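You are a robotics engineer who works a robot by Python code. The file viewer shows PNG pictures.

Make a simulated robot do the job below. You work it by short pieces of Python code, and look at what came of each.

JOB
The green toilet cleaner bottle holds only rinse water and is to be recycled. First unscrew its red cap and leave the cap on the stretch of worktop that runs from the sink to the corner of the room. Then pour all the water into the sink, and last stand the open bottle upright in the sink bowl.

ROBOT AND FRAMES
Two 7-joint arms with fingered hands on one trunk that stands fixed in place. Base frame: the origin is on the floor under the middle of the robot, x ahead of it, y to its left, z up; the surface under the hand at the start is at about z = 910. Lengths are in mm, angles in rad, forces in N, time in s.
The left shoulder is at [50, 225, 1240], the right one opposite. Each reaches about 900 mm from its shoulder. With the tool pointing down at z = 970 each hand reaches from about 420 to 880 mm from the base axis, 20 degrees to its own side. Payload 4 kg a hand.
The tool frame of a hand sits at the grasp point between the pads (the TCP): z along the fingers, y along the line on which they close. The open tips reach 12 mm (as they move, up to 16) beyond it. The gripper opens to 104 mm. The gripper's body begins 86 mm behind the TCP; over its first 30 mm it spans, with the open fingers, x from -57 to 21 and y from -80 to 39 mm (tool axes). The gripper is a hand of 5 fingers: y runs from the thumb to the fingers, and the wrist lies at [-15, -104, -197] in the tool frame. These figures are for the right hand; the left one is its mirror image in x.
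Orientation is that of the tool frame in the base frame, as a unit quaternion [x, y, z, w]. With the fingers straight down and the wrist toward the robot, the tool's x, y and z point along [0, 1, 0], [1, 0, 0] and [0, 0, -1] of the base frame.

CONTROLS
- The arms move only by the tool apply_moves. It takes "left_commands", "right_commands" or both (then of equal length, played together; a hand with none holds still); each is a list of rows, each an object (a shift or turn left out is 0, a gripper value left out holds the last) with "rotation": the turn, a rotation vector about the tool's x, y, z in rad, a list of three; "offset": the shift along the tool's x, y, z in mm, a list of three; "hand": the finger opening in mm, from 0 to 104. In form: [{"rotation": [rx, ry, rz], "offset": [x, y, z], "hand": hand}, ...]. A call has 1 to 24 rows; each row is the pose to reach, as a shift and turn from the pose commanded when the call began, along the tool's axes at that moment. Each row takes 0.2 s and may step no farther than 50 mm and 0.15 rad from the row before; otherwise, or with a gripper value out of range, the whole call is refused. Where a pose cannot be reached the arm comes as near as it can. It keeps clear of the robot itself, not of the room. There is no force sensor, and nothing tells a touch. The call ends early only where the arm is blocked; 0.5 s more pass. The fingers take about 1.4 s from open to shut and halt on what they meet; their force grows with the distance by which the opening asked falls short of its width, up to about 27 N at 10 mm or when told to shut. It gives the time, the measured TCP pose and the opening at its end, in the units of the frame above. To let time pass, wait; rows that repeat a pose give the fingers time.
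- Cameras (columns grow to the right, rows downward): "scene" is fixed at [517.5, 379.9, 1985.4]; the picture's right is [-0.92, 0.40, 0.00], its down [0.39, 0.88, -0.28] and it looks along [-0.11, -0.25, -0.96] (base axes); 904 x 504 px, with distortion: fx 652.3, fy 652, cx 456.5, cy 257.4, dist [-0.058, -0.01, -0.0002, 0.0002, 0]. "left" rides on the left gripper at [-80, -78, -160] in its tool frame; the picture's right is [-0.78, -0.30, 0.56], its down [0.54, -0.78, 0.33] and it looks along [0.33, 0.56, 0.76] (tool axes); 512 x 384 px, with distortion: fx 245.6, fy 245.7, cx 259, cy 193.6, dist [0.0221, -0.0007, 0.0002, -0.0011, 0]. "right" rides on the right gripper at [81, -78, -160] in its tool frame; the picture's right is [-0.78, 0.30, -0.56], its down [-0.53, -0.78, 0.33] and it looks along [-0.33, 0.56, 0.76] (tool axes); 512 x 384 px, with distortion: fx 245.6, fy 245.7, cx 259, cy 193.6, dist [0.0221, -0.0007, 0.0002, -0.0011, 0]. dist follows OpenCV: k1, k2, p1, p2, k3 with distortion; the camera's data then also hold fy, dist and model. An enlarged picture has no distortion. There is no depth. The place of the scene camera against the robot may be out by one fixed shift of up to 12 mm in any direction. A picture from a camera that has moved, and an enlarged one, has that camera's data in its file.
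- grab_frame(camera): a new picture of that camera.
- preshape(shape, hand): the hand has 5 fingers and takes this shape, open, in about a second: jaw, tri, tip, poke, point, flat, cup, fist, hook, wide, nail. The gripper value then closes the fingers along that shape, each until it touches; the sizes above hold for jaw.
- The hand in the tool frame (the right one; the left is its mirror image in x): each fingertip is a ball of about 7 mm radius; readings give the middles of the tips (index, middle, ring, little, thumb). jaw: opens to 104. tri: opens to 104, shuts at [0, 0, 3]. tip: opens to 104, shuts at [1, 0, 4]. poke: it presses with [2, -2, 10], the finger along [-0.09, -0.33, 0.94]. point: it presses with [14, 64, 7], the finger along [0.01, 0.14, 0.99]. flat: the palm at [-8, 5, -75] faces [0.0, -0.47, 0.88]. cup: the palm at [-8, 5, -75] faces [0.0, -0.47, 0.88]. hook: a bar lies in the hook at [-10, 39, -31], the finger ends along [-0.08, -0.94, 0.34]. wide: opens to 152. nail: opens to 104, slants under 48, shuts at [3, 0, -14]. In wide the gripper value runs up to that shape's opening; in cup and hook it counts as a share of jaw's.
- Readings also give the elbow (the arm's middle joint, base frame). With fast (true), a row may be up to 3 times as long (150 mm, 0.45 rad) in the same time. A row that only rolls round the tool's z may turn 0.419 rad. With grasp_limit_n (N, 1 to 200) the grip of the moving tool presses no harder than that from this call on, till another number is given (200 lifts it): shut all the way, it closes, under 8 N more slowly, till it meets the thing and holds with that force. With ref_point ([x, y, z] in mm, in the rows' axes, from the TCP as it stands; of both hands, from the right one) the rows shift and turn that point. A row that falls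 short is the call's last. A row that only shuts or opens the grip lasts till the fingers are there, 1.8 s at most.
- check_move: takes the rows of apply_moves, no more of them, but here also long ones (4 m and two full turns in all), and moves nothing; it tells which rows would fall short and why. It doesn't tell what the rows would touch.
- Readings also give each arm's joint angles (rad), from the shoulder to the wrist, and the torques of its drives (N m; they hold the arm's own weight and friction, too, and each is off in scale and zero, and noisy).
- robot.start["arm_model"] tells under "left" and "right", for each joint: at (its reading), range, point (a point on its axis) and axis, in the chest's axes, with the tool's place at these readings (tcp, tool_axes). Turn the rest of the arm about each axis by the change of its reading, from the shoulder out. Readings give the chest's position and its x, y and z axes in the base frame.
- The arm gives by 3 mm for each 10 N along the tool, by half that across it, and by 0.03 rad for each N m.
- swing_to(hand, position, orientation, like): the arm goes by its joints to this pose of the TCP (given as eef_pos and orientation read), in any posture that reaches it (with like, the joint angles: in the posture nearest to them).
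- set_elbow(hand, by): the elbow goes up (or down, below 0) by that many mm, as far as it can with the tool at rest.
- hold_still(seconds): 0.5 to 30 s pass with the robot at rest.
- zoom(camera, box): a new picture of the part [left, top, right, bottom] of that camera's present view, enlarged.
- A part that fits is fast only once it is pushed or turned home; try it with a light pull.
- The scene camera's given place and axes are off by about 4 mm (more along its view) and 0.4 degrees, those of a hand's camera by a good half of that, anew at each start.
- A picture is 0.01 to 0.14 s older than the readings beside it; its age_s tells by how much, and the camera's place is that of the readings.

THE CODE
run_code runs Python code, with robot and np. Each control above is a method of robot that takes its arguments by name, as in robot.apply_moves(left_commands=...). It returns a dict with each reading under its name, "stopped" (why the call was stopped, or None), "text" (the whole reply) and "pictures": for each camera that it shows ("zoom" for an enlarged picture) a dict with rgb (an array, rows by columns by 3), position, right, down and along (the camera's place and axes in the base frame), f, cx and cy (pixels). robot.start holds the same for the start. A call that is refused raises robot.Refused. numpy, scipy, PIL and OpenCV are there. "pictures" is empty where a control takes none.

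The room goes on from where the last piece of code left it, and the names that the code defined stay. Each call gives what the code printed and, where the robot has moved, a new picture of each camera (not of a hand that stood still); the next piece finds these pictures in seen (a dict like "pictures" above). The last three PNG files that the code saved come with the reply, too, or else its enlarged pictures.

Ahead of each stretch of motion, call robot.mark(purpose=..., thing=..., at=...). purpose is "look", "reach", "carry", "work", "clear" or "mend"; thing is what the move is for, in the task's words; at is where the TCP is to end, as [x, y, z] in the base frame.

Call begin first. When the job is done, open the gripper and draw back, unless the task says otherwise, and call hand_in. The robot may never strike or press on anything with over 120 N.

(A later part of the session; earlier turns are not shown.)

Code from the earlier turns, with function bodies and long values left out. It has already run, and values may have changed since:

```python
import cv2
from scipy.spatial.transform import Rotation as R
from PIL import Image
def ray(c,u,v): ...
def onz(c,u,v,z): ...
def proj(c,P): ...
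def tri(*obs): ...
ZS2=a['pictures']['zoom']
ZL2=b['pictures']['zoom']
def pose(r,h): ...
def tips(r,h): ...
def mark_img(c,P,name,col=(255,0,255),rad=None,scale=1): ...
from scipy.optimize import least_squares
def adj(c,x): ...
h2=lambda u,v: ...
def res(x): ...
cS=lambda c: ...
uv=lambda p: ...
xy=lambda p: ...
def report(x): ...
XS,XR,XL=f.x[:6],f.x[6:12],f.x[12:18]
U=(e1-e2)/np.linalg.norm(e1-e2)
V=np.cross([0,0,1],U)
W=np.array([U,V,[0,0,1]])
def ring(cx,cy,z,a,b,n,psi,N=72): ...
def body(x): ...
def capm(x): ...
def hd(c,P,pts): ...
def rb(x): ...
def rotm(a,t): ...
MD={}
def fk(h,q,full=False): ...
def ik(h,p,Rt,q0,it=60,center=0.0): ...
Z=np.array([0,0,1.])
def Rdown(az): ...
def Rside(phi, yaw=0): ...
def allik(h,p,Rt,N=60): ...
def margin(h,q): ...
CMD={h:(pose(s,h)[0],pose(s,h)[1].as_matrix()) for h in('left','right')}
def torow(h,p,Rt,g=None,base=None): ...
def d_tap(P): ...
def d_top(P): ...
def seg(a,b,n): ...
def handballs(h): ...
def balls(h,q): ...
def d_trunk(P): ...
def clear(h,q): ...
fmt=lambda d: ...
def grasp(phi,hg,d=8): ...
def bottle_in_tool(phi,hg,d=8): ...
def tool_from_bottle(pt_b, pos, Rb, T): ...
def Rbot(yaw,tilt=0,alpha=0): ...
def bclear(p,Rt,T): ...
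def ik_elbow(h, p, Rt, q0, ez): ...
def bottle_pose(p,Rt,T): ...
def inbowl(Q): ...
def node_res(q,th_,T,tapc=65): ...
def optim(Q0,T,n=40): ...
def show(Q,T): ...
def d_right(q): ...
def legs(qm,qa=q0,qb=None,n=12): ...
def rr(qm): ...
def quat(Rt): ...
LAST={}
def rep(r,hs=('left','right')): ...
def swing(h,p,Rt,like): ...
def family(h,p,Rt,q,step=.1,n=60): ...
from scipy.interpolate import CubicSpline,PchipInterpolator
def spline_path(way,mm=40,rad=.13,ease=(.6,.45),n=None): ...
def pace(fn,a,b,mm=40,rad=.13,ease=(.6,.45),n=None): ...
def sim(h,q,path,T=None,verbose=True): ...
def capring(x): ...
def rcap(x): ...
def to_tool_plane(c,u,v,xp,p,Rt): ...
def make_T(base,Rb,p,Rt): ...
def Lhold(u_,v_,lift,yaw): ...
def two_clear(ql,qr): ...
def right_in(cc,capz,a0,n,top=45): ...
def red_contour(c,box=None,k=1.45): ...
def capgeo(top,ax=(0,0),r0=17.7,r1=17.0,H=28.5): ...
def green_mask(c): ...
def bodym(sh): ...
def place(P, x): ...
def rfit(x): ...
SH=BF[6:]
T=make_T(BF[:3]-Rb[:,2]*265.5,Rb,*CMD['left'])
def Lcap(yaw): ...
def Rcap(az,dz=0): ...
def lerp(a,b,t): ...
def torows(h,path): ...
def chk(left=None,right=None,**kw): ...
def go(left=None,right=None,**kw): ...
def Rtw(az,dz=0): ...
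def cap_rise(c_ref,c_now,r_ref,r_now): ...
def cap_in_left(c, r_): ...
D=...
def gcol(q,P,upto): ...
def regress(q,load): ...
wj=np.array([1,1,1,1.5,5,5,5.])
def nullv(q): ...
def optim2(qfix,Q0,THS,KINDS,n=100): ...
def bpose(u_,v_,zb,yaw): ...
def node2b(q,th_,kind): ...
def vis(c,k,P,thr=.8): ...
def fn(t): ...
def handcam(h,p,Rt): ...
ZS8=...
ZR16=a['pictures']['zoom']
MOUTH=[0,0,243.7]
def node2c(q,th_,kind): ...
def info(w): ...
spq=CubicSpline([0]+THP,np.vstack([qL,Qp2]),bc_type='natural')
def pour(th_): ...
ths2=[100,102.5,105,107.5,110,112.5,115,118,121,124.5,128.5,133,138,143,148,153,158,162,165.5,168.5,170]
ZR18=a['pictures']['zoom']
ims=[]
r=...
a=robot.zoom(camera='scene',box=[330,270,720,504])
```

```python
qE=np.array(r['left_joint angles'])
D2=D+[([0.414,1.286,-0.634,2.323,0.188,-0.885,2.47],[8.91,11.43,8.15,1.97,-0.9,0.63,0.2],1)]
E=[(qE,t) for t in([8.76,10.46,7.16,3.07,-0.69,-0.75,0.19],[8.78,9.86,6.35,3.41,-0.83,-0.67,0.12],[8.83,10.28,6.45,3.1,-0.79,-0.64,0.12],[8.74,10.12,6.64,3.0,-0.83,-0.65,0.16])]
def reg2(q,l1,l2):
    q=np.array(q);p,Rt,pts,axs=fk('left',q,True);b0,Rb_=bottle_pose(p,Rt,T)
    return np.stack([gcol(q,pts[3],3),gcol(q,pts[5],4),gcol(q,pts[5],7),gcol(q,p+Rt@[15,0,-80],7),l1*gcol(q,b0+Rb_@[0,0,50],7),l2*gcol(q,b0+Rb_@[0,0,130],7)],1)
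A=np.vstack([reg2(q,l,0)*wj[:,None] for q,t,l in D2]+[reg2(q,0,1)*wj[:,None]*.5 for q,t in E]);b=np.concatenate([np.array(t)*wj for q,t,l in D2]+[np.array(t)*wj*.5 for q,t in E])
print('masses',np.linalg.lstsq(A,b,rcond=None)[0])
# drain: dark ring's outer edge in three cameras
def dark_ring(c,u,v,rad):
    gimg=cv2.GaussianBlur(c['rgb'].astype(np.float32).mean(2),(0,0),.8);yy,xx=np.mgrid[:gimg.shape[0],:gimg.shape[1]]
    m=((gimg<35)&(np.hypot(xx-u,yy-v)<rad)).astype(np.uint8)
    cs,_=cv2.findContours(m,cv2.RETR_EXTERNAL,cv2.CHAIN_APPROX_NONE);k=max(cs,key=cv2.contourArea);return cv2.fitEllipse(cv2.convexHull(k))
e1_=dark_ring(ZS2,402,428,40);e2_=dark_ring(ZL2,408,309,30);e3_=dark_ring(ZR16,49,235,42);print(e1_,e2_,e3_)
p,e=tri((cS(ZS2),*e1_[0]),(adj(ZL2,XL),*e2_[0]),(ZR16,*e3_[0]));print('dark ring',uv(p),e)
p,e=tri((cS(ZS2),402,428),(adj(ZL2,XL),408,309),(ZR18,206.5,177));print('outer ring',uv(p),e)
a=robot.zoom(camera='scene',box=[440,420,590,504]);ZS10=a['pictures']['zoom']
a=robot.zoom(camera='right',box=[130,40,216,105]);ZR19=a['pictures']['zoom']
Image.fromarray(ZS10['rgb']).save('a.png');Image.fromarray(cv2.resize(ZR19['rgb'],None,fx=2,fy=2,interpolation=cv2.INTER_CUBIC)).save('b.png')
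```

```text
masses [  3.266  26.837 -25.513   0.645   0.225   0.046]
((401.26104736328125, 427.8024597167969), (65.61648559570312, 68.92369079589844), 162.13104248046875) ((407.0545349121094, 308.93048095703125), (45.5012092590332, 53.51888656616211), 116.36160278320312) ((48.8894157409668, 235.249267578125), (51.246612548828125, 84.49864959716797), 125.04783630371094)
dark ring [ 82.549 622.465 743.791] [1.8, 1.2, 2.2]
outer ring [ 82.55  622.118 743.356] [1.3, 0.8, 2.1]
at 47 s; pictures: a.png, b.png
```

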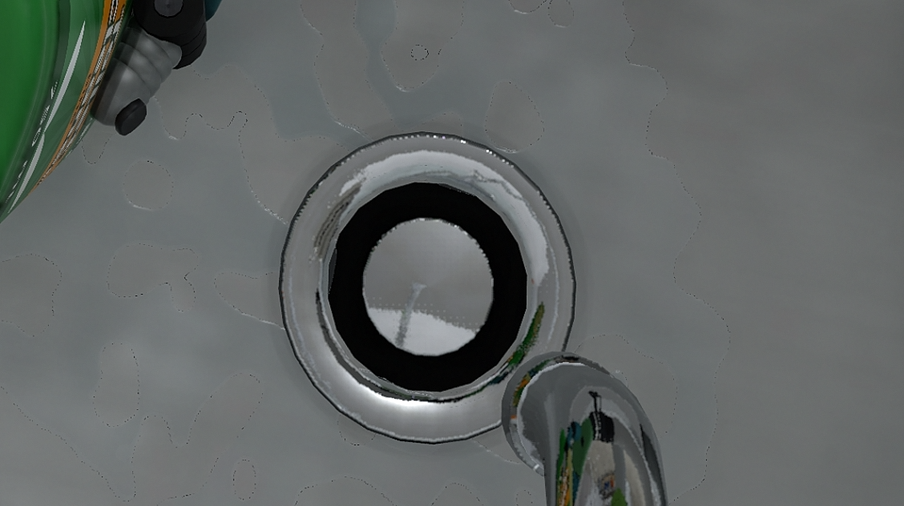

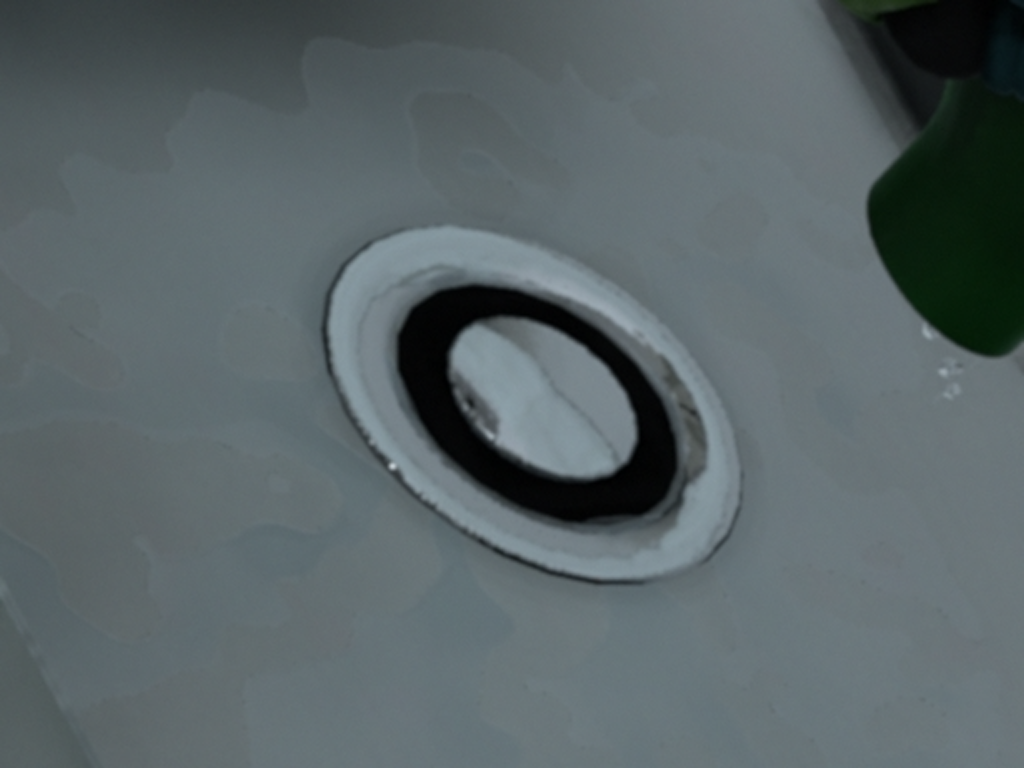

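```python
BP=np.vstack([ring(0,0,zz,44.3,35.7,2.6,0,12) for zz in(0,50,100,160)]+[ring(0,0,200,28,24,2.2,0,8),ring(0,0,264,15.5,15.5,2,0,6)])
SU,SV=205,600
def node3(q,th_,kind):
    p,Rt,pts,_=fk('left',q,True);b0,Rb=bottle_pose(p,Rt,T);ax=uv(Rb[:,2]);m=uv(b0+Rb@MOUTH)
    P,r=balls('left',q);Q=uv(P);QB=uv(b0+BP@Rb.T);hg=lambda x:np.maximum(x,0)
    tilt=np.degrees(np.arccos(np.clip(ax[2],-1,1)))
    return np.r_[(ax[:2]*150 if th_==0 else [(tilt-th_)/2.0,0]),
      hg(68-(d_tap(Q)-r))/6,hg(42-(d_top(Q)-r))/6,hg(70-(d_trunk(P)-r)[:26])/10,hg(68-d_tap(QB))/7,hg(35-d_top(QB))/6*(kind!=2),
      hg(90-inbowl(m))/6,(uv(b0)-[SU,SV,770])/[8,25,2]*(kind==2),hg(q[5]+.5)*10,hg(q[1]-1.38)*10,
      hg(.28-np.minimum(q-MD['left']['rng'][:,0],MD['left']['rng'][:,1]-q))*15]
node2=node3
THR=[150,128,106,85,63,42,20,0]
qend=ik_elbow('left',*bpose(SU,SV,770,-5),spq(30),1090)[0]
Q0=np.vstack([spq(np.array(THR[:6])),(spq(40)+qend)/2,qend])
Qr,cst=optim2(qE,Q0,THR,[1]*7+[2],200);print(cst);show(Qr,T)
p,Rt=fk('left',Qr[-1]);b0,Rb_=bottle_pose(p,Rt,T);YS=np.degrees(np.arctan2(uv(Rb_[:,0])[1],uv(Rb_[:,0])[0]));print(uv(b0),YS)
```

```text
4.905442457264682
[ 0.57  1.23 -1.11  2.19 -0.68 -1.21  0.37] tilt 150 al -80 mouth [222. 569. 942.] wr [  95.  435. 1049.] el [-213.  522. 1131.] [89, 41, 94, 227, 74, 77]
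[ 0.53  1.23 -1.01  2.21 -0.4  -1.25  0.57] tilt 128 al -71 mouth [226. 543. 934.] wr [  97.  439. 1067.] el [-217.  520. 1131.] [104, 41, 112, 230, 67, 70]
[ 0.41  1.23 -0.92  2.21 -0.24 -1.33  0.9 ] tilt 105 al -57 mouth [225. 526. 919.] wr [  89.  439. 1056.] el [-226.  513. 1123.] [93, 41, 102, 228, 67, 47]
[ 0.28  1.22 -0.82  2.16 -0.17 -1.37  1.33] tilt 85 al -41 mouth [225. 546. 916.] wr [  78.  450. 1035.] el [-238.  505. 1116.] [86, 52, 85, 235, 83, 40]
[ 0.16  1.2  -0.7   2.11 -0.17 -1.35  1.77] tilt 63 al -27 mouth [225. 585. 941.] wr [  70.  464. 1020.] el [-248.  495. 1107.] [98, 83, 77, 244, 123, 50]
[ 0.06  1.16 -0.59  2.07 -0.23 -1.27  2.14] tilt 41 al -23 mouth [225. 612. 983.] wr [  67.  474. 1013.] el [-253.  485. 1093.] [102, 73, 76, 251, 132, 34]
[-0.02  1.09 -0.48  2.05 -0.32 -1.12  2.46] tilt 19 al -27 mouth [ 223.  616. 1016.] wr [  68.  472. 1002.] el [-256.  469. 1068.] [111, 82, 66, 247, 142, 34]
[-0.13  0.98 -0.4   2.03 -0.41 -0.96  2.76] tilt 0 al 28 mouth [ 207.  612. 1014.] wr [ 61. 462. 977.] el [-263.  442. 1039.] [114, 67, 40, 234, 126, 33]
[206.839 612.143 770.157] 17.640979523085427
at 47 s; pictures: none, as the robot has not moved
```

```python
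def node4(q,th_,kind):
    p,Rt=fk('left',q);b0,Rb=bottle_pose(p,Rt,T)
    return np.r_[node3(q,th_,kind),uv(Rb[:,0])[1]*60*(kind==2)]
node2=node4
SU,SV=208,600
Qr,cst=optim2(qE,Qr,THR,[1]*7+[2],200);print(cst);show(Qr,T)
p,Rt=fk('left',Qr[-1]);b0,Rb_=bottle_pose(p,Rt,T);YS=round(np.degrees(np.arctan2(uv(Rb_[:,0])[1],uv(Rb_[:,0])[0])));SU,SV=uv(b0)[:2].round();print(SU,SV,YS)
spr=CubicSpline([0]+[170-t for t in THR],np.vstack([qE,Qr]),bc_type='natural')
ENDP=bpose(SU,SV,762,YS)
def back(x):
    p,Rt=fk('left',spr(x))
    for ref,x0 in((CMD['left'],0),(ENDP,170)):
        k=max(0,1-abs(x-x0)/30);pf,Rf=fk('left',spr(x0))
        p=p+(ref[0]-pf)*k;Rt=R.from_rotvec(R.from_matrix(ref[1]@Rf.T).as_rotvec()*k).as_matrix()@Rt
    return p,Rt
pathB=pace(back,0,170,45,.148,(.7,.55));print(len(pathB))
qq=sim('left',qE,pathB+[bpose(SU,SV,740,YS)],T)
```

```text
5.655359548215264
[ 0.57  1.22 -1.1   2.19 -0.68 -1.22  0.37] tilt 150 al -79 mouth [222. 569. 943.] wr [  96.  435. 1049.] el [-212.  522. 1130.] [88, 41, 94, 227, 72, 77]
[ 0.51  1.23 -0.99  2.21 -0.4  -1.25  0.56] tilt 128 al -71 mouth [226. 543. 934.] wr [  97.  439. 1067.] el [-218.  519. 1130.] [104, 41, 112, 230, 67, 70]
[ 0.4   1.24 -0.9   2.21 -0.22 -1.27  0.87] tilt 105 al -61 mouth [225. 520. 916.] wr [  87.  442. 1058.] el [-229.  513. 1125.] [97, 41, 104, 230, 67, 46]
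[ 0.26  1.25 -0.8   2.15 -0.14 -1.25  1.28] tilt 84 al -46 mouth [225. 537. 911.] wr [  72.  459. 1036.] el [-244.  505. 1124.] [93, 51, 89, 242, 78, 34]
[ 0.13  1.26 -0.69  2.09 -0.13 -1.17  1.74] tilt 63 al -34 mouth [225. 578. 936.] wr [  56.  482. 1020.] el [-257.  498. 1125.] [101, 76, 87, 260, 108, 36]
[ 0.02  1.26 -0.56  2.04 -0.2  -1.02  2.13] tilt 41 al -32 mouth [226. 611. 983.] wr [  46.  502. 1015.] el [-266.  492. 1123.] [95, 59, 96, 276, 117, 34]
[-0.09  1.2  -0.43  2.   -0.29 -0.8   2.47] tilt 19 al -39 mouth [ 225.  612. 1016.] wr [  41.  507. 1003.] el [-273.  479. 1104.] [98, 73, 91, 278, 142, 34]
[-0.23  1.1  -0.31  1.97 -0.38 -0.55  2.74] tilt 0 al 8 mouth [ 211.  601. 1014.] wr [ 27. 502. 977.] el [-285.  453. 1076.] [92, 87, 63, 270, 130, 33]
211.0 601.0 0
24
[ 0.57  1.22 -1.23  2.17 -0.95 -1.18  0.22] 0 [ 223.  595. 1047.] el [-212.  521. 1128.] [92, 40, 60, 211, 98, 89]
[ 0.59  1.22 -1.19  2.18 -0.84 -1.2   0.28] 0 [ 219.  610. 1047.] el [-211.  522. 1130.] [88, 40, 75, 219, 86, 84]
[ 0.6   1.23 -1.16  2.19 -0.73 -1.22  0.35] 0 [ 215.  622. 1044.] el [-211.  523. 1132.] [87, 41, 88, 225, 76, 79]
[ 0.6   1.23 -1.12  2.19 -0.62 -1.24  0.42] 0 [ 210.  629. 1038.] el [-211.  524. 1134.] [90, 42, 100, 229, 69, 75]
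[ 0.6   1.24 -1.1   2.2  -0.51 -1.25  0.49] 0 [ 205.  631. 1025.] el [-212.  524. 1136.] [95, 42, 108, 231, 67, 72]
[ 0.59  1.24 -1.07  2.21 -0.41 -1.26  0.57] 0 [ 199.  629. 1009.] el [-215.  523. 1137.] [104, 41, 112, 231, 67, 70]
[ 0.56  1.25 -1.06  2.22 -0.33 -1.27  0.66] 0 [192. 625. 989.] el [-217.  522. 1137.] [104, 40, 112, 230, 64, 69]
[ 0.54  1.25 -1.04  2.22 -0.27 -1.27  0.77] 0 [184. 620. 970.] el [-220.  521. 1137.] [101, 40, 109, 230, 66, 68]
[ 0.51  1.26 -1.02  2.21 -0.22 -1.28  0.89] 0 [175. 617. 950.] el [-224.  519. 1136.] [97, 41, 104, 231, 66, 48]
[ 0.47  1.26 -1.    2.19 -0.18 -1.28  1.03] 0 [166. 616. 933.] el [-228.  517. 1136.] [94, 42, 99, 233, 72, 35]
[ 0.44  1.27 -0.99  2.18 -0.15 -1.27  1.16] 0 [157. 617. 917.] el [-233.  515. 1137.] [92, 45, 94, 238, 76, 34]
[ 0.4   1.28 -0.97  2.15 -0.13 -1.26  1.31] 0 [150. 620. 904.] el [-237.  514. 1138.] [92, 49, 90, 243, 77, 34]
[ 0.37  1.29 -0.95  2.13 -0.12 -1.24  1.45] 0 [144. 624. 894.] el [-241.  512. 1139.] [94, 57, 87, 248, 84, 35]
[ 0.34  1.3  -0.92  2.11 -0.11 -1.22  1.6 ] 0 [142. 629. 887.] el [-245.  511. 1141.] [97, 69, 85, 253, 95, 36]
[ 0.31  1.31 -0.9   2.09 -0.12 -1.19  1.75] 0 [142. 635. 884.] el [-249.  509. 1142.] [100, 79, 86, 259, 105, 36]
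[ 0.28  1.32 -0.87  2.07 -0.13 -1.15  1.91] 0 [145. 642. 886.] el [-252.  508. 1144.] [101, 71, 88, 266, 112, 35]
[ 0.25  1.32 -0.85  2.05 -0.16 -1.11  2.06] 0 [151. 649. 890.] el [-254.  507. 1146.] [98, 64, 92, 272, 115, 34]
[ 0.23  1.33 -0.82  2.04 -0.19 -1.05  2.22] 0 [160. 653. 897.] el [-256.  506. 1147.] [95, 59, 95, 278, 117, 34]
[ 0.21  1.33 -0.79  2.02 -0.24 -0.99  2.37] 0 [172. 653. 903.] el [-258.  505. 1146.] [95, 60, 97, 281, 124, 34]
[ 0.18  1.32 -0.77  2.01 -0.29 -0.91  2.52] 0 [185. 647. 907.] el [-259.  504. 1143.] [99, 65, 95, 282, 140, 34]
[ 0.14  1.3  -0.75  2.   -0.35 -0.83  2.68] 0 [197. 637. 906.] el [-260.  501. 1137.] [99, 74, 89, 282, 143, 31]
[ 0.09  1.28 -0.72  1.98 -0.43 -0.75  2.84] 0 [206. 623. 901.] el [-262.  497. 1130.] [97, 83, 80, 280, 139, 28]
[ 0.05  1.27 -0.7   1.96 -0.5  -0.68  2.98] 0 [210. 611. 896.] el [-265.  493. 1124.] [96, 88, 72, 278, 136, 26]
[-0.09  1.2  -0.53  1.95 -0.51 -0.6   2.98] 0 [211. 602. 892.] el [-274.  477. 1103.] [97, 86, 67, 275, 135, 25]
[-0.11  1.14 -0.52  1.9  -0.57 -0.57  2.98] 0 [211. 602. 870.] el [-272.  467. 1083.] [110, 84, 53, 274, 149, 3]
worst {'tap': 87, 'hand_top': 40, 'arm_top': 53, 'trunk': 211, 'btap': 64, 'btop': 3}
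at 47 s; pictures: none, as the robot has not moved
```

```python
r=chk(left=pathB[1::2]+[bpose(SU,SV,735,YS)])
r2=chk(left=pathB)
if 'every row' in r['text'] and 'every row' in r2['text']:
    robot.mark(purpose='carry',thing='open bottle, upright into the sink bowl',at=[float(x) for x in bpose(SU,SV,740,YS)[0]])
    r=go(left=pathB)
    print(r['left_fingertips'],fmt(clear('left',np.array(r['left_joint angles']))))
    a=robot.zoom(camera='scene',box=[385,385,535,485]);ZS11=a['pictures']['zoom']
    a=robot.zoom(camera='right',box=[130,0,300,130]);ZR20=a['pictures']['zoom']
    a=robot.zoom(camera='left',box=[160,40,460,345]);ZL20=a['pictures']['zoom']
```

```text
every row is in reach
every row is in reach
t 51.9 stopped None
left pos [523.6 365.4 892. ] uv [213.5 601.8 892. ] err [ 1.5 -1.4  0.3] [ 0.004  0.    -0.002] grip 56.0 q [-0.051, 1.222, -0.583, 1.955, -0.522, -0.62, 3.011] elbow uv [-270.  484. 1107.] tau [7.24, 14.27, 7.87, 2.33, -0.55, -0.33, 0.12]
TEXT: ["left joints allow a turn about the tool's z of: [0.349, -2.967]"]
[[-5.9, 37.3, 3.8], [11.1, 37.8, 3.5], [27.0, 35.2, 0.6], [41.6, 33.7, -12.2], [0.3, -39.7, 3.0]] {'tap': 96, 'hand_top': 85, 'arm_top': 68, 'trunk': 276}
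at 52 s; pictures: scene, left, 128_zoom.png, 129_zoom.png, 130_zoom.png
```

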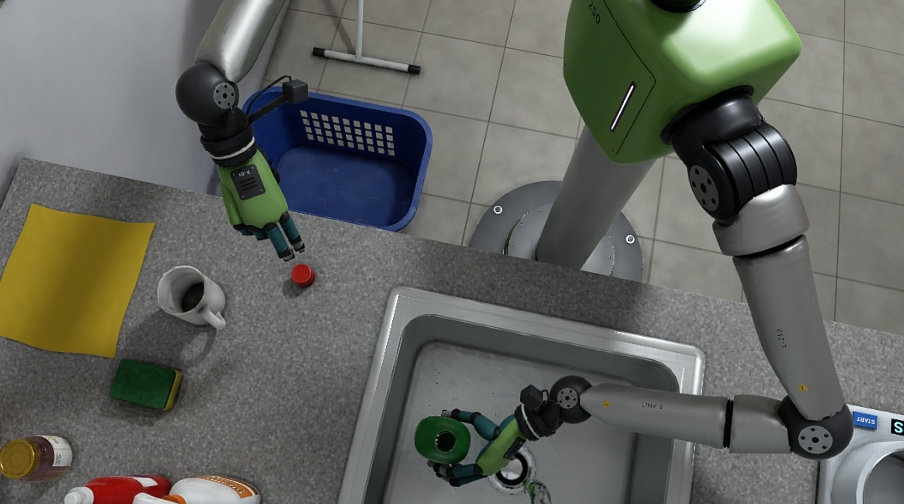

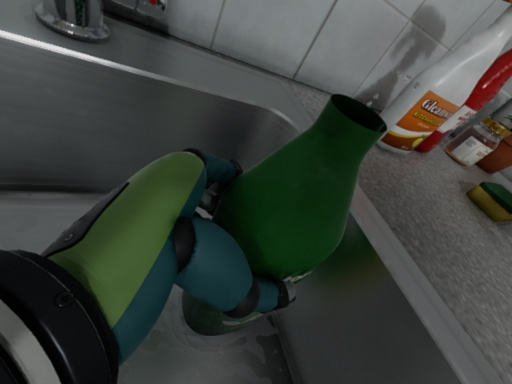

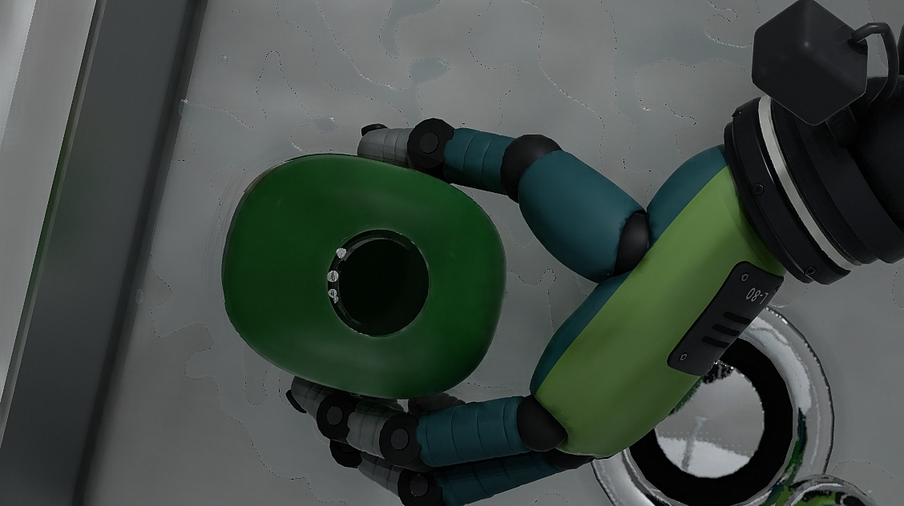

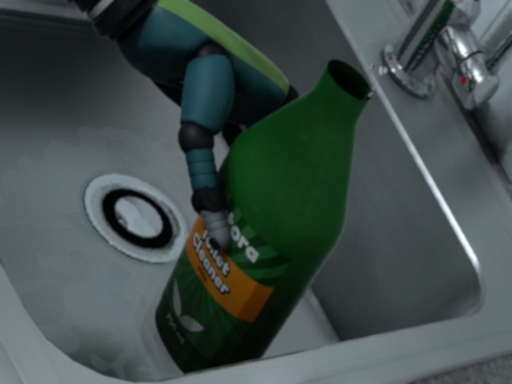

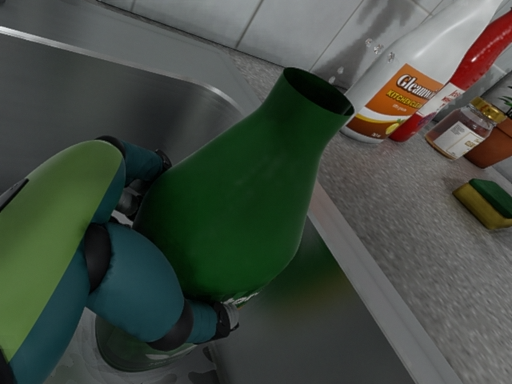

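```python
rN=LAST['r']
def br(c,box,gn=3.5,sc=3):
    im=c['rgb'][box[1]:box[3],box[0]:box[2]].astype(float);return cv2.resize(np.clip(im*gn,0,255).astype(np.uint8),(450,450),interpolation=cv2.INTER_CUBIC)
Image.fromarray(np.hstack([br(ZS8,(346,130,486,270)),br(ZS11,(310,212,450,352))])).save('a.png')
b0,Rb_=bottle_pose(*CMD['left'],T)
sS=np.array([(222,270),(226,225),(238,195),(262,172),(295,157),(330,154),(400,167),(455,188),(485,210),(503,245),(505,290),(497,335),(480,372),(450,392),(410,398),(330,386),(285,369),(248,345),(228,312)],float)
sR2=np.array([(240,135),(225,160),(188,240),(172,275),(158,305),(155,322),(162,345),(178,368),(265,352),(290,315),(320,265),(340,235),(347,205),(350,170)],float)
sL2=np.array([(240,123),(205,146),(170,170),(150,195),(135,220),(96,320),(97,348),(110,366),(135,372),(165,363),(190,346),(265,289),(290,265),(302,235),(312,195)],float)
Mr=ring(0,0,243.7,15.1,15.1,2,0)
def pl(P,x): return b0+x[:3]+(P-Z*125)@(R.from_rotvec(x[3:6]).as_matrix()@Rb_).T+Rb_[:,2]*125
def rf(x):
    B=pl(bodym(SH),x);m=pl(np.array([MOUTH]),x)[0];cr=adj(ZR20,np.r_[0,0,0,x[6:9]])
    return np.r_[hd(cS(ZS11),B,sS)*.7,hd(cr,B,sR2)*.7,hd(ZL20,B,sL2),(proj(cS(ZS11),m)[0]-[379,283])*.3,(proj(ZL20,m)[0]-[319,92])*.4,(proj(cr,m)[0]-[349,80])*.6,x[6:9]/.3]
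o=least_squares(rf,np.zeros(9));print(o.x,np.sqrt(np.mean(o.fun**2)));XB=o.x
print('base',uv(pl(np.zeros((1,3)),XB)[0]),'axis',uv(R.from_rotvec(XB[3:6]).as_matrix()@Rb_[:,2]))
cr=adj(ZR19,np.r_[0,0,0,XB[6:9]])
p,e=tri((cS(ZS10),428,287.5),(cr,*h2(534,404)));print('drain by corrected right cam',uv(p),e)
p,e=tri((cS(ZS10),148,184),(cr,*h2(390,590)));
mark_img(adj(ZR20,np.r_[0,0,0,XB[6:9]]),pl(np.vstack([bodym(SH)[:216],Mr]),XB),'b.png',scale=2)
a=robot.zoom(camera='left',box=[130,270,310,384]);ZL21=a['pictures']['zoom']
Image.fromarray(cv2.resize(np.clip(ZL21['rgb']*2.2,0,255).astype(np.uint8),None,fx=2,fy=2,interpolation=cv2.INTER_CUBIC)).save('c.png')
```

```text
[ 3.494 -1.797  1.515 -0.055 -0.055 -0.025 -0.255 -0.234 -0.132] 0.7863126359368376
base [224.376 599.851 763.887] axis [-0.076  0.014  0.997]
drain by corrected right cam [ 82.932 623.444 737.501] [0.3, 0.3]
at 52 s; pictures: a.png, b.png, c.png
```

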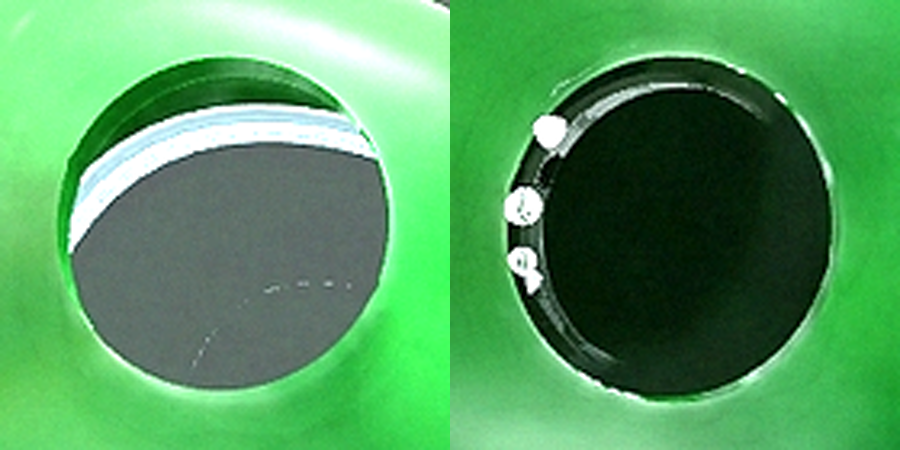

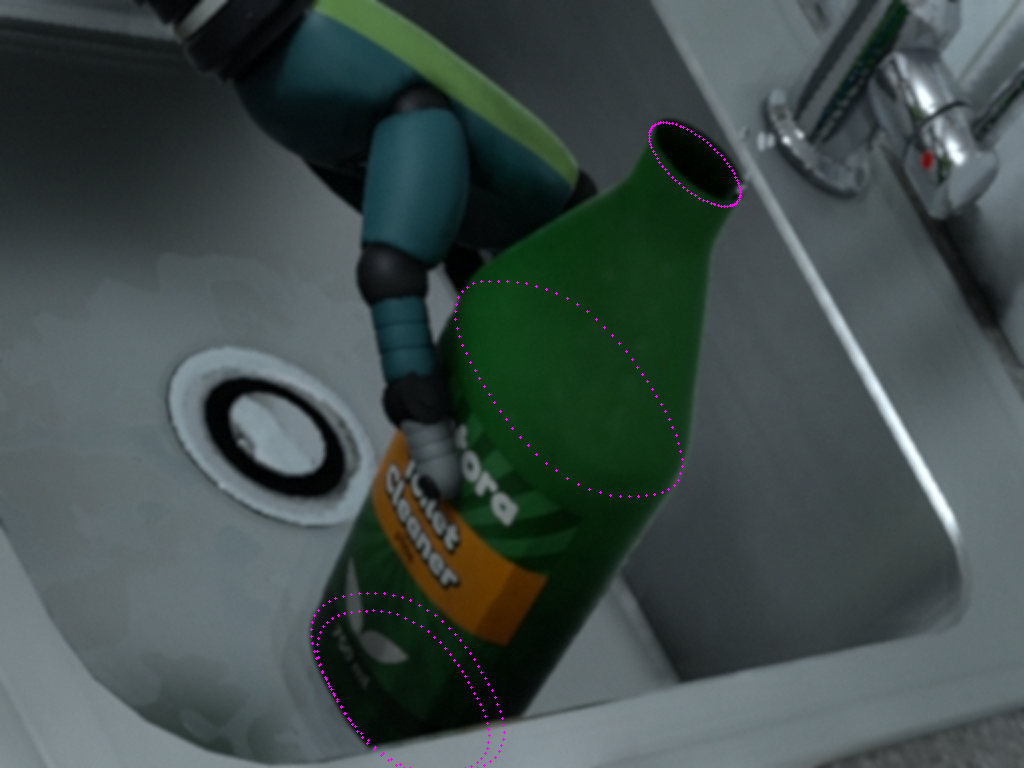

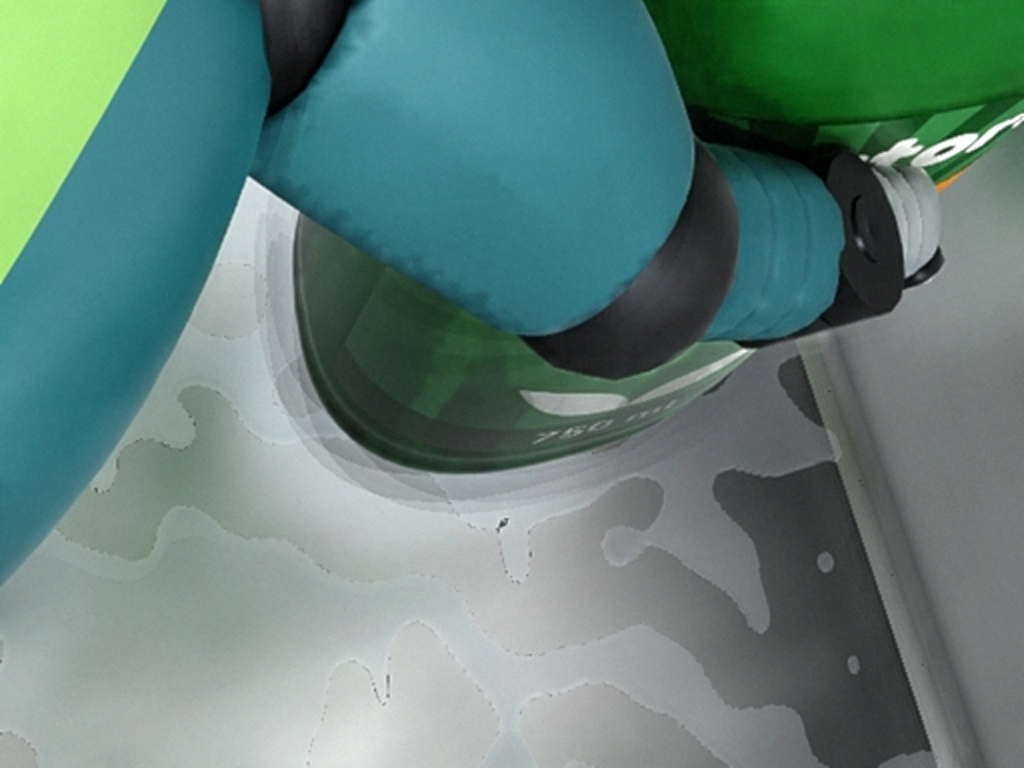

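```python
a=robot.zoom(camera='scene',box=[400,365,500,425]);ZS12=a['pictures']['zoom']
im=ZS12['rgb'].astype(float);Image.fromarray(np.clip((im-70)*3,0,255).astype(np.uint8)).save('a.png')
# left view warped onto the scene view for several floor heights
def warp(zf):
    H,Wd=ZS12['rgb'].shape[:2];c=cS(ZS12);yy,xx=np.mgrid[:H,:Wd]
    d=c['right']*((xx-c['cx'])/c['f'])[...,None]+c['down']*((yy-c['cy'])/c['f'])[...,None]+c['along']
    P=c['position']+d*((zf-c['position'][2])/d[...,2])[...,None];m=proj(ZL21,P.reshape(-1,3)).reshape(H,Wd,2).astype(np.float32)
    return cv2.remap(ZL21['rgb'],m[...,0],m[...,1],cv2.INTER_CUBIC)
Image.fromarray(np.clip(warp(738)*2.2,0,255).astype(np.uint8)).save('b.png')
print(tri((cS(ZS11),271,52),(ZL21,*h2(518,582))))
```

```text
(array([530.921, 285.198, 641.787]), [20.5, 20.5])
at 52 s; pictures: a.png, b.png
```

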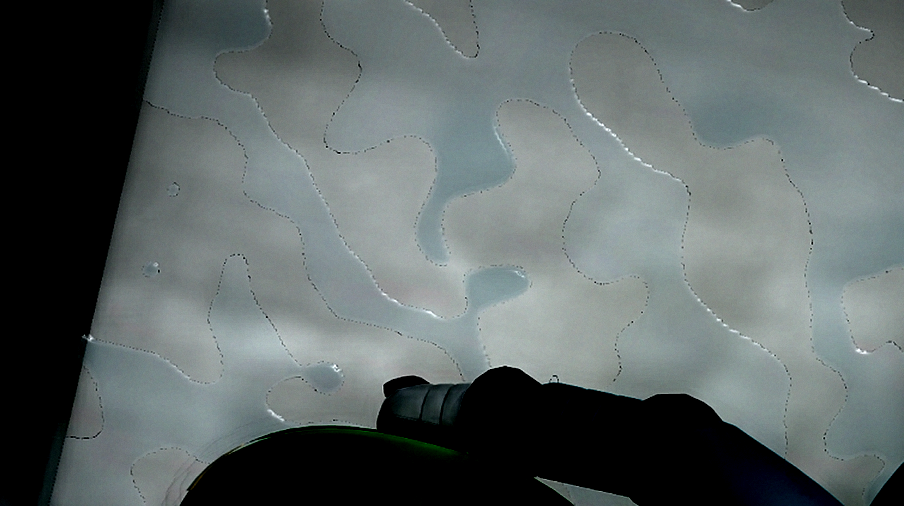

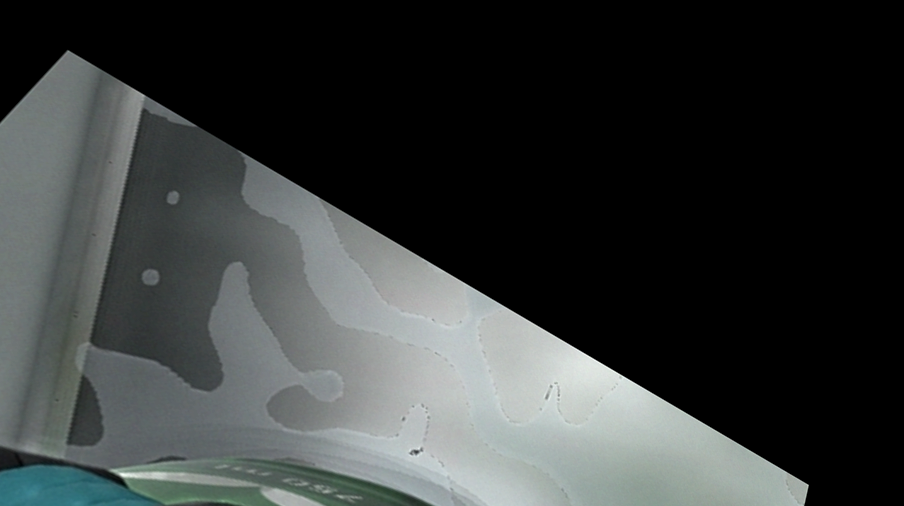

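```python
Rb2=R.from_rotvec(XB[3:6]).as_matrix()@Rb_;b2=pl(np.zeros((1,3)),XB)[0]
T=make_T(b2,Rb2,*CMD['left']);YS2=np.degrees(np.arctan2(uv(Rb2[:,0])[1],uv(Rb2[:,0])[0]));print(YS2)
SU,SV=214,600
pathD=[lerp(CMD['left'],bpose(SU,SV,750,YS2),.55),bpose(SU,SV,749,YS2),bpose(SU,SV,742,YS2),bpose(SU,SV,738.5,YS2),bpose(SU,SV,736.5,YS2)]
qN=np.array(rN['left_joint angles']);qq=sim('left',qN,pathD,T)
r=chk(left=pathD)
if 'every row' in r['text']:
    robot.mark(purpose='carry',thing='open bottle, upright into the sink bowl',at=[float(x) for x in pathD[-1][0]])
    r=go(left=pathD);print(r['left_fingertips'])
    a=robot.zoom(camera='right',box=[130,0,300,130]);ZR22=a['pictures']['zoom']
    a=robot.zoom(camera='left',box=[160,40,460,345]);ZL22=a['pictures']['zoom']
    a=robot.zoom(camera='left',box=[130,270,310,384]);ZL23=a['pictures']['zoom']
    Image.fromarray(cv2.resize(np.clip(ZL23['rgb']*2.2,0,255).astype(np.uint8),None,fx=2,fy=2,interpolation=cv2.INTER_CUBIC)).save('c.png')
    Image.fromarray(np.hstack([ZL20['rgb'],ZL22['rgb']])).save('b.png')
```

```text
-1.4127970231284506
[-0.03  1.22 -0.61  1.95 -0.48 -0.63  2.95] 0 [211. 601. 884.] el [-269.  484. 1109.] [101, 85, 65, 275, 137, 17]
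[-0.    1.22 -0.64  1.95 -0.44 -0.65  2.9 ] 0 [211. 600. 877.] el [-266.  485. 1108.] [105, 85, 63, 274, 145, 11]
[-0.01  1.2  -0.64  1.93 -0.46 -0.64  2.91] 0 [211. 600. 870.] el [-265.  483. 1103.] [109, 84, 60, 274, 150, 4]
[-0.01  1.19 -0.64  1.93 -0.47 -0.64  2.91] 0 [211. 600. 867.] el [-265.  482. 1100.] [112, 84, 59, 274, 152, 1]
[-0.01  1.19 -0.64  1.92 -0.48 -0.64  2.91] 0 [211. 600. 865.] el [-265.  481. 1098.] [113, 84, 58, 274, 154, 0]
worst {'tap': 101, 'hand_top': 84, 'arm_top': 58, 'trunk': 274, 'btap': 137, 'btop': 0}
every row is in reach
t 53.2 stopped None
left pos [520.6 365.7 868.7] uv [210.9 600.2 868.7] err [-0.  -0.2  3.7] [-0.001 -0.007 -0.004] grip 56.0 q [-0.117, 1.124, -0.482, 1.925, -0.424, -0.599, 2.78] elbow uv [-276.  463. 1081.] tau [2.56, 12.54, 4.21, 0.89, 0.21, -0.29, -0.12]
TEXT: ["left joints allow a turn about the tool's z of: [0.349, -2.094]"]
[[-5.9, 37.3, 3.8], [10.8, 37.0, 3.6], [27.7, 36.3, 0.5], [41.6, 33.7, -12.2], [-0.5, -40.0, 3.0]]
at 53 s; pictures: scene, left, c.png, b.png
```

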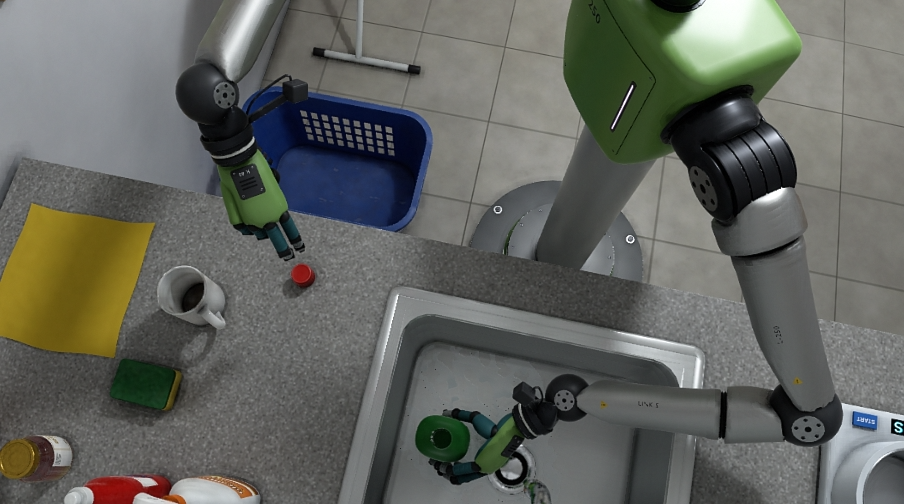

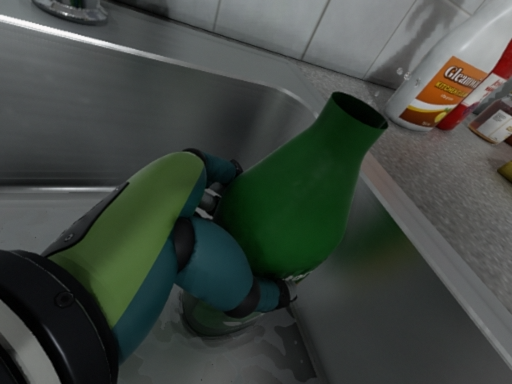

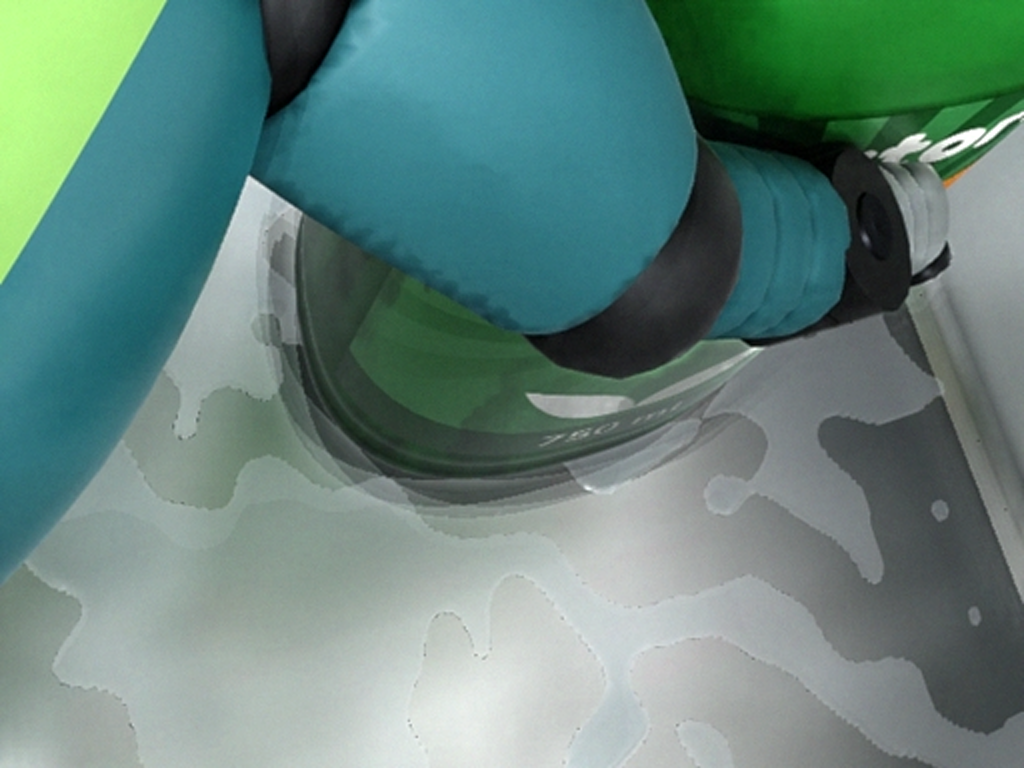

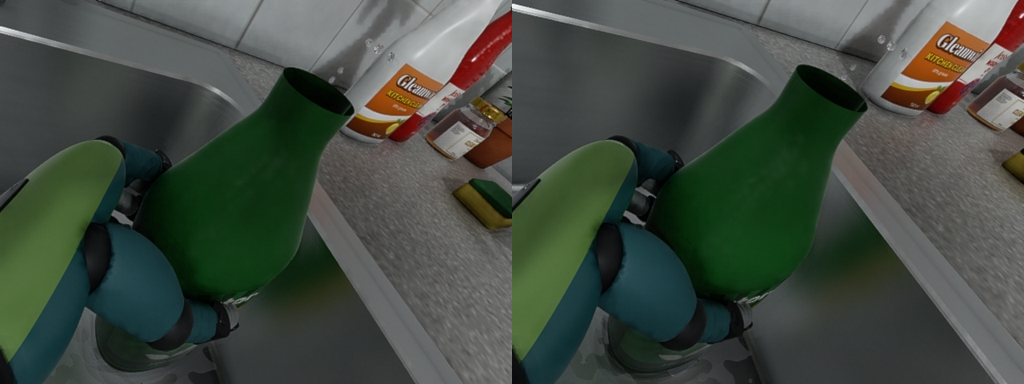

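```python
qN=np.array(LAST['r']['left_joint angles']);p0,R0_=CMD['left']
ph=np.degrees(np.arcsin(-R0_[2,2]));print(ph,uv(p0))
Bst=xy([SU,SV,739])+np.vstack([ring(0,0,zz,44.3,35.7,2.6,0,36) for zz in range(0,161,10)]+[ring(0,0,zz,np.interp(zz,[160,225,265],[44,17,16]),np.interp(zz,[160,225,265],[36,17,16]),2.2,0,24) for zz in range(170,266,10)])@W
way=[(p0,R0_),(p0-U*42+Z*32,R0_),(p0-U*72-V*6+Z*72,rotm(Z,np.radians(-3))@R0_),(xy([132,545,1000]),Rside(34,-14)),(xy([135,480,1045]),Rside(36,-28))]
pathR=spline_path(way,mm=36,ease=(.5,.5))
q=qN.copy()
for w in pathR:
    q,ep,er=ik('left',*w,q);P,rad=balls('left',q);P[:5]+=np.outer([9,9,9,8,-9],w[1][:,1]);rad[:5]=8
    print(uv(w[0]).round(),q.round(2),'el',uv(fk('left',q,True)[2][3]).round(),list(fmt(clear('left',q)).values()),'bottle',(np.linalg.norm(P[:,None]-Bst[None],axis=2).min(1)-rad).min().round())
r=chk(left=pathR)
```

```text
31.65833530161543 [210.76  600.427 864.989]
[196. 600. 874.] [-0.19  1.17 -0.44  1.96 -0.44 -0.6   2.83] el [-283.  467. 1096.] [106, 88, 62, 273] bottle 16.0
[170. 600. 896.] [-0.36  1.3  -0.32  2.03 -0.49 -0.61  2.98] el [-299.  476. 1141.] [94, 95, 73, 277] bottle 23.0
[147. 598. 921.] [-0.76  1.33  0.1   2.1  -0.48 -0.55  2.98] el [-322.  464. 1167.] [90, 105, 91, 281] bottle 41.0
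[136. 588. 951.] [-1.12  1.31  0.5   2.17 -0.4  -0.47  2.91] el [-341.  452. 1190.] [84, 117, 114, 284] bottle 51.0
[133. 568. 978.] [-1.13  1.2   0.63  2.25 -0.01 -0.4   2.45] el [-362.  424. 1176.] [60, 117, 134, 278] bottle 48.0
[ 132.  543. 1002.] [-1.13  1.13  0.73  2.32  0.39 -0.4   2.02] el [-374.  405. 1168.] [46, 113, 154, 270] bottle 41.0
[ 132.  517. 1023.] [-1.13  1.08  0.82  2.38  0.74 -0.42  1.66] el [-381.  393. 1163.] [44, 114, 172, 263] bottle 49.0
[ 134.  495. 1037.] [-1.13  1.07  0.87  2.42  0.95 -0.45  1.44] el [-383.  388. 1162.] [53, 118, 184, 253] bottle 60.0
[ 135.  480. 1045.] [-1.13  1.06  0.9   2.44  1.07 -0.47  1.33] el [-383.  388. 1162.] [63, 122, 190, 244] bottle 70.0
every row is in reach
at 53 s; pictures: scene
```

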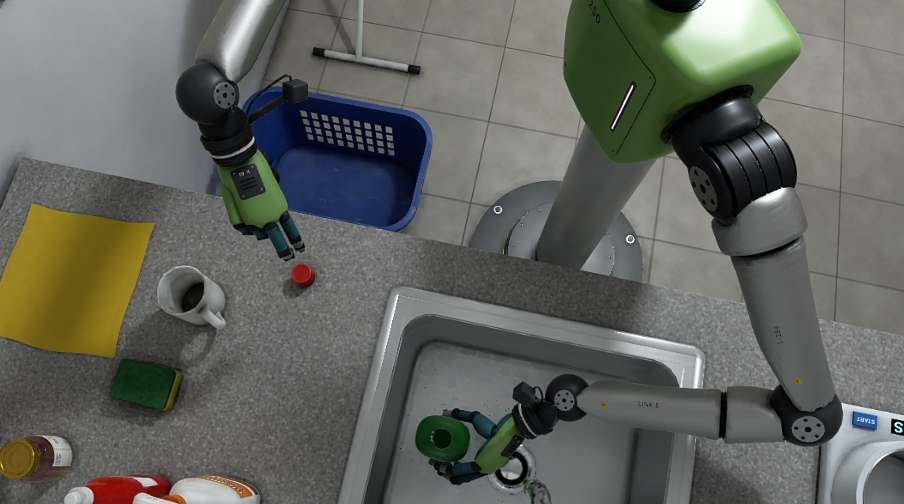

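```python
def evalR(way,vb=False):
    pa=spline_path(way,mm=36,ease=(.5,.5));q=qN.copy();wt=1e9;wb=[];mg=9;wa=1e9
    for w in pa:
        q,ep,er=ik('left',*w,q);P,rad=balls('left',q);P[:5]+=np.outer([9,9,9,8,-9],w[1][:,1]);rad[:5]=8
        c=clear('left',q);db=(np.linalg.norm(P[:,None]-Bst[None],axis=2).min(1)-rad).min()
        if vb: print(uv(w[0]).round(),q.round(2),'el',uv(fk('left',q,True)[2][3]).round(),list(fmt(c).values()),'bottle',round(db))
        wt=min(wt,c['tap']);wb.append(int(db));mg=min(mg,margin('left',q));wa=min(wa,c['arm_top'],c['hand_top'])
    print('tap',int(wt),'top',int(wa),'margin',round(mg,2),wb,q.round(2),uv(fk('left',q,True)[2][3]).round());return pa
for e_,ph_,yw in(((140,500,1000),40,-15),((145,490,990),45,-15),((150,480,1000),40,-25),((150,490,980),35,-20)):
    way=[(p0,R0_),(p0-U*40+Z*30,Rside(33,-2)),(p0-U*68-V*10+Z*62,Rside((33+ph_)/2,-6)),(xy([140,548,e_[2]-35]),Rside(ph_,yw*.7)),(xy(e_),Rside(ph_,yw))]
    evalR(way)
```

```text
tap 67 top 63 margin 0.02 [16, 21, 32, 36, 32, 34, 39, 46] [-1.13  1.17  0.7   2.46  0.3  -0.61  2.08] [-367.  417. 1173.]
tap 74 top 63 margin 0.02 [16, 21, 29, 33, 29, 34, 41, 48] [ 0.22  1.8  -0.9   2.49 -0.15 -0.7   2.82] [-292.  491. 1306.]
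tap 65 top 63 margin 0.02 [16, 22, 32, 32, 27, 29, 41, 52] [ 0.86  1.8  -1.48  2.43 -0.17 -0.4   2.69] [-326.  468. 1279.]
tap 86 top 63 margin 0.02 [16, 20, 32, 32, 23, 28, 37, 44] [-1.13  1.21  0.58  2.38  0.08 -0.4   2.26] [-361.  425. 1176.]
at 53 s; pictures: none, as the robot has not moved
```

```python
e_,ph_,yw=(132,482,992),36,-22
way=[(p0,R0_),(p0-U*40+Z*30,Rside(33,-2)),(p0-U*70-V*10+Z*62,Rside(34,-6)),(xy([133,545,957]),Rside(ph_,yw*.7)),(xy(e_),Rside(ph_,yw))]
pathR=evalR(way,True)
r=chk(left=pathR)
if 'every row' in r['text']:
    robot.mark(purpose='clear',thing='open bottle',at=[float(x) for x in pathR[-1][0]])
    r=go(left=[(p0,R0_,104)]+pathR);print(r['left_fingertips'],fmt(clear('left',np.array(r['left_joint angles']))))
    a=robot.zoom(camera='scene',box=[385,385,535,485]);ZS13=a['pictures']['zoom']
    a=robot.zoom(camera='right',box=[130,0,300,130]);ZR24=a['pictures']['zoom']
    a=robot.zoom(camera='scene',box=[0,150,560,504]);ZS14=a['pictures']['zoom']
```

```text
[197. 600. 874.] [-0.17  1.18 -0.45  1.96 -0.42 -0.6   2.82] el [-282.  469. 1098.] [104, 89, 63, 273] bottle 16
[171. 600. 895.] [-0.32  1.33 -0.35  2.03 -0.44 -0.61  2.95] el [-296.  480. 1147.] [90, 98, 78, 280] bottle 22
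[147. 595. 917.] [ 0.01  1.59 -0.83  2.1  -0.61 -0.65  2.98] el [-283.  505. 1232.] [106, 102, 98, 286] bottle 30
[136. 576. 940.] [ 1.61  1.72 -2.32  2.17 -0.51 -0.48  2.98] el [-322.  475. 1225.] [90, 111, 115, 284] bottle 35
[133. 547. 956.] [ 1.58  1.79 -2.24  2.24 -0.4  -0.38  2.88] el [-340.  458. 1227.] [81, 90, 124, 274] bottle 33
[132. 519. 973.] [ 1.51  1.83 -2.16  2.32 -0.32 -0.35  2.77] el [-350.  447. 1234.] [78, 76, 132, 260] bottle 40
[132. 497. 984.] [ 1.46  1.86 -2.09  2.38 -0.26 -0.34  2.7 ] el [-356.  441. 1240.] [82, 71, 138, 246] bottle 51
[132. 482. 992.] [ 1.42  1.87 -2.06  2.42 -0.24 -0.35  2.67] el [-359.  437. 1243.] [88, 71, 142, 234] bottle 61
tap 78 top 63 margin 0.02 [16, 21, 30, 35, 32, 40, 51, 61] [ 1.42  1.87 -2.06  2.42 -0.24 -0.35  2.67] [-359.  437. 1243.]
every row is in reach
t 60.3 stopped None
left pos [387.8 314.9 991.9] uv [132.4 481.7 991.9] err [ 0.1 -0.5 -0.1] [ 0.003 -0.002 -0.   ] grip 98.7 q [-1.168, 1.098, 0.689, 2.423, 0.417, -0.382, 1.878] elbow uv [-378.  396. 1166.] tau [1.55, 6.61, 5.82, 2.65, -0.14, 0.86, 0.12]
TEXT: ["left joints allow a turn about the tool's z of: [6.283, -2.967]"]
[[-5.4, 58.3, 3.3], [10.9, 58.3, 3.7], [27.6, 60.4, 0.0], [42.0, 55.7, -18.0], [0.5, -60.2, 1.0]] {'tap': 88, 'hand_top': 72, 'arm_top': 143, 'trunk': 233}
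at 60 s; pictures: scene, left, 144_zoom.png, 145_zoom.png, 146_zoom.png
```

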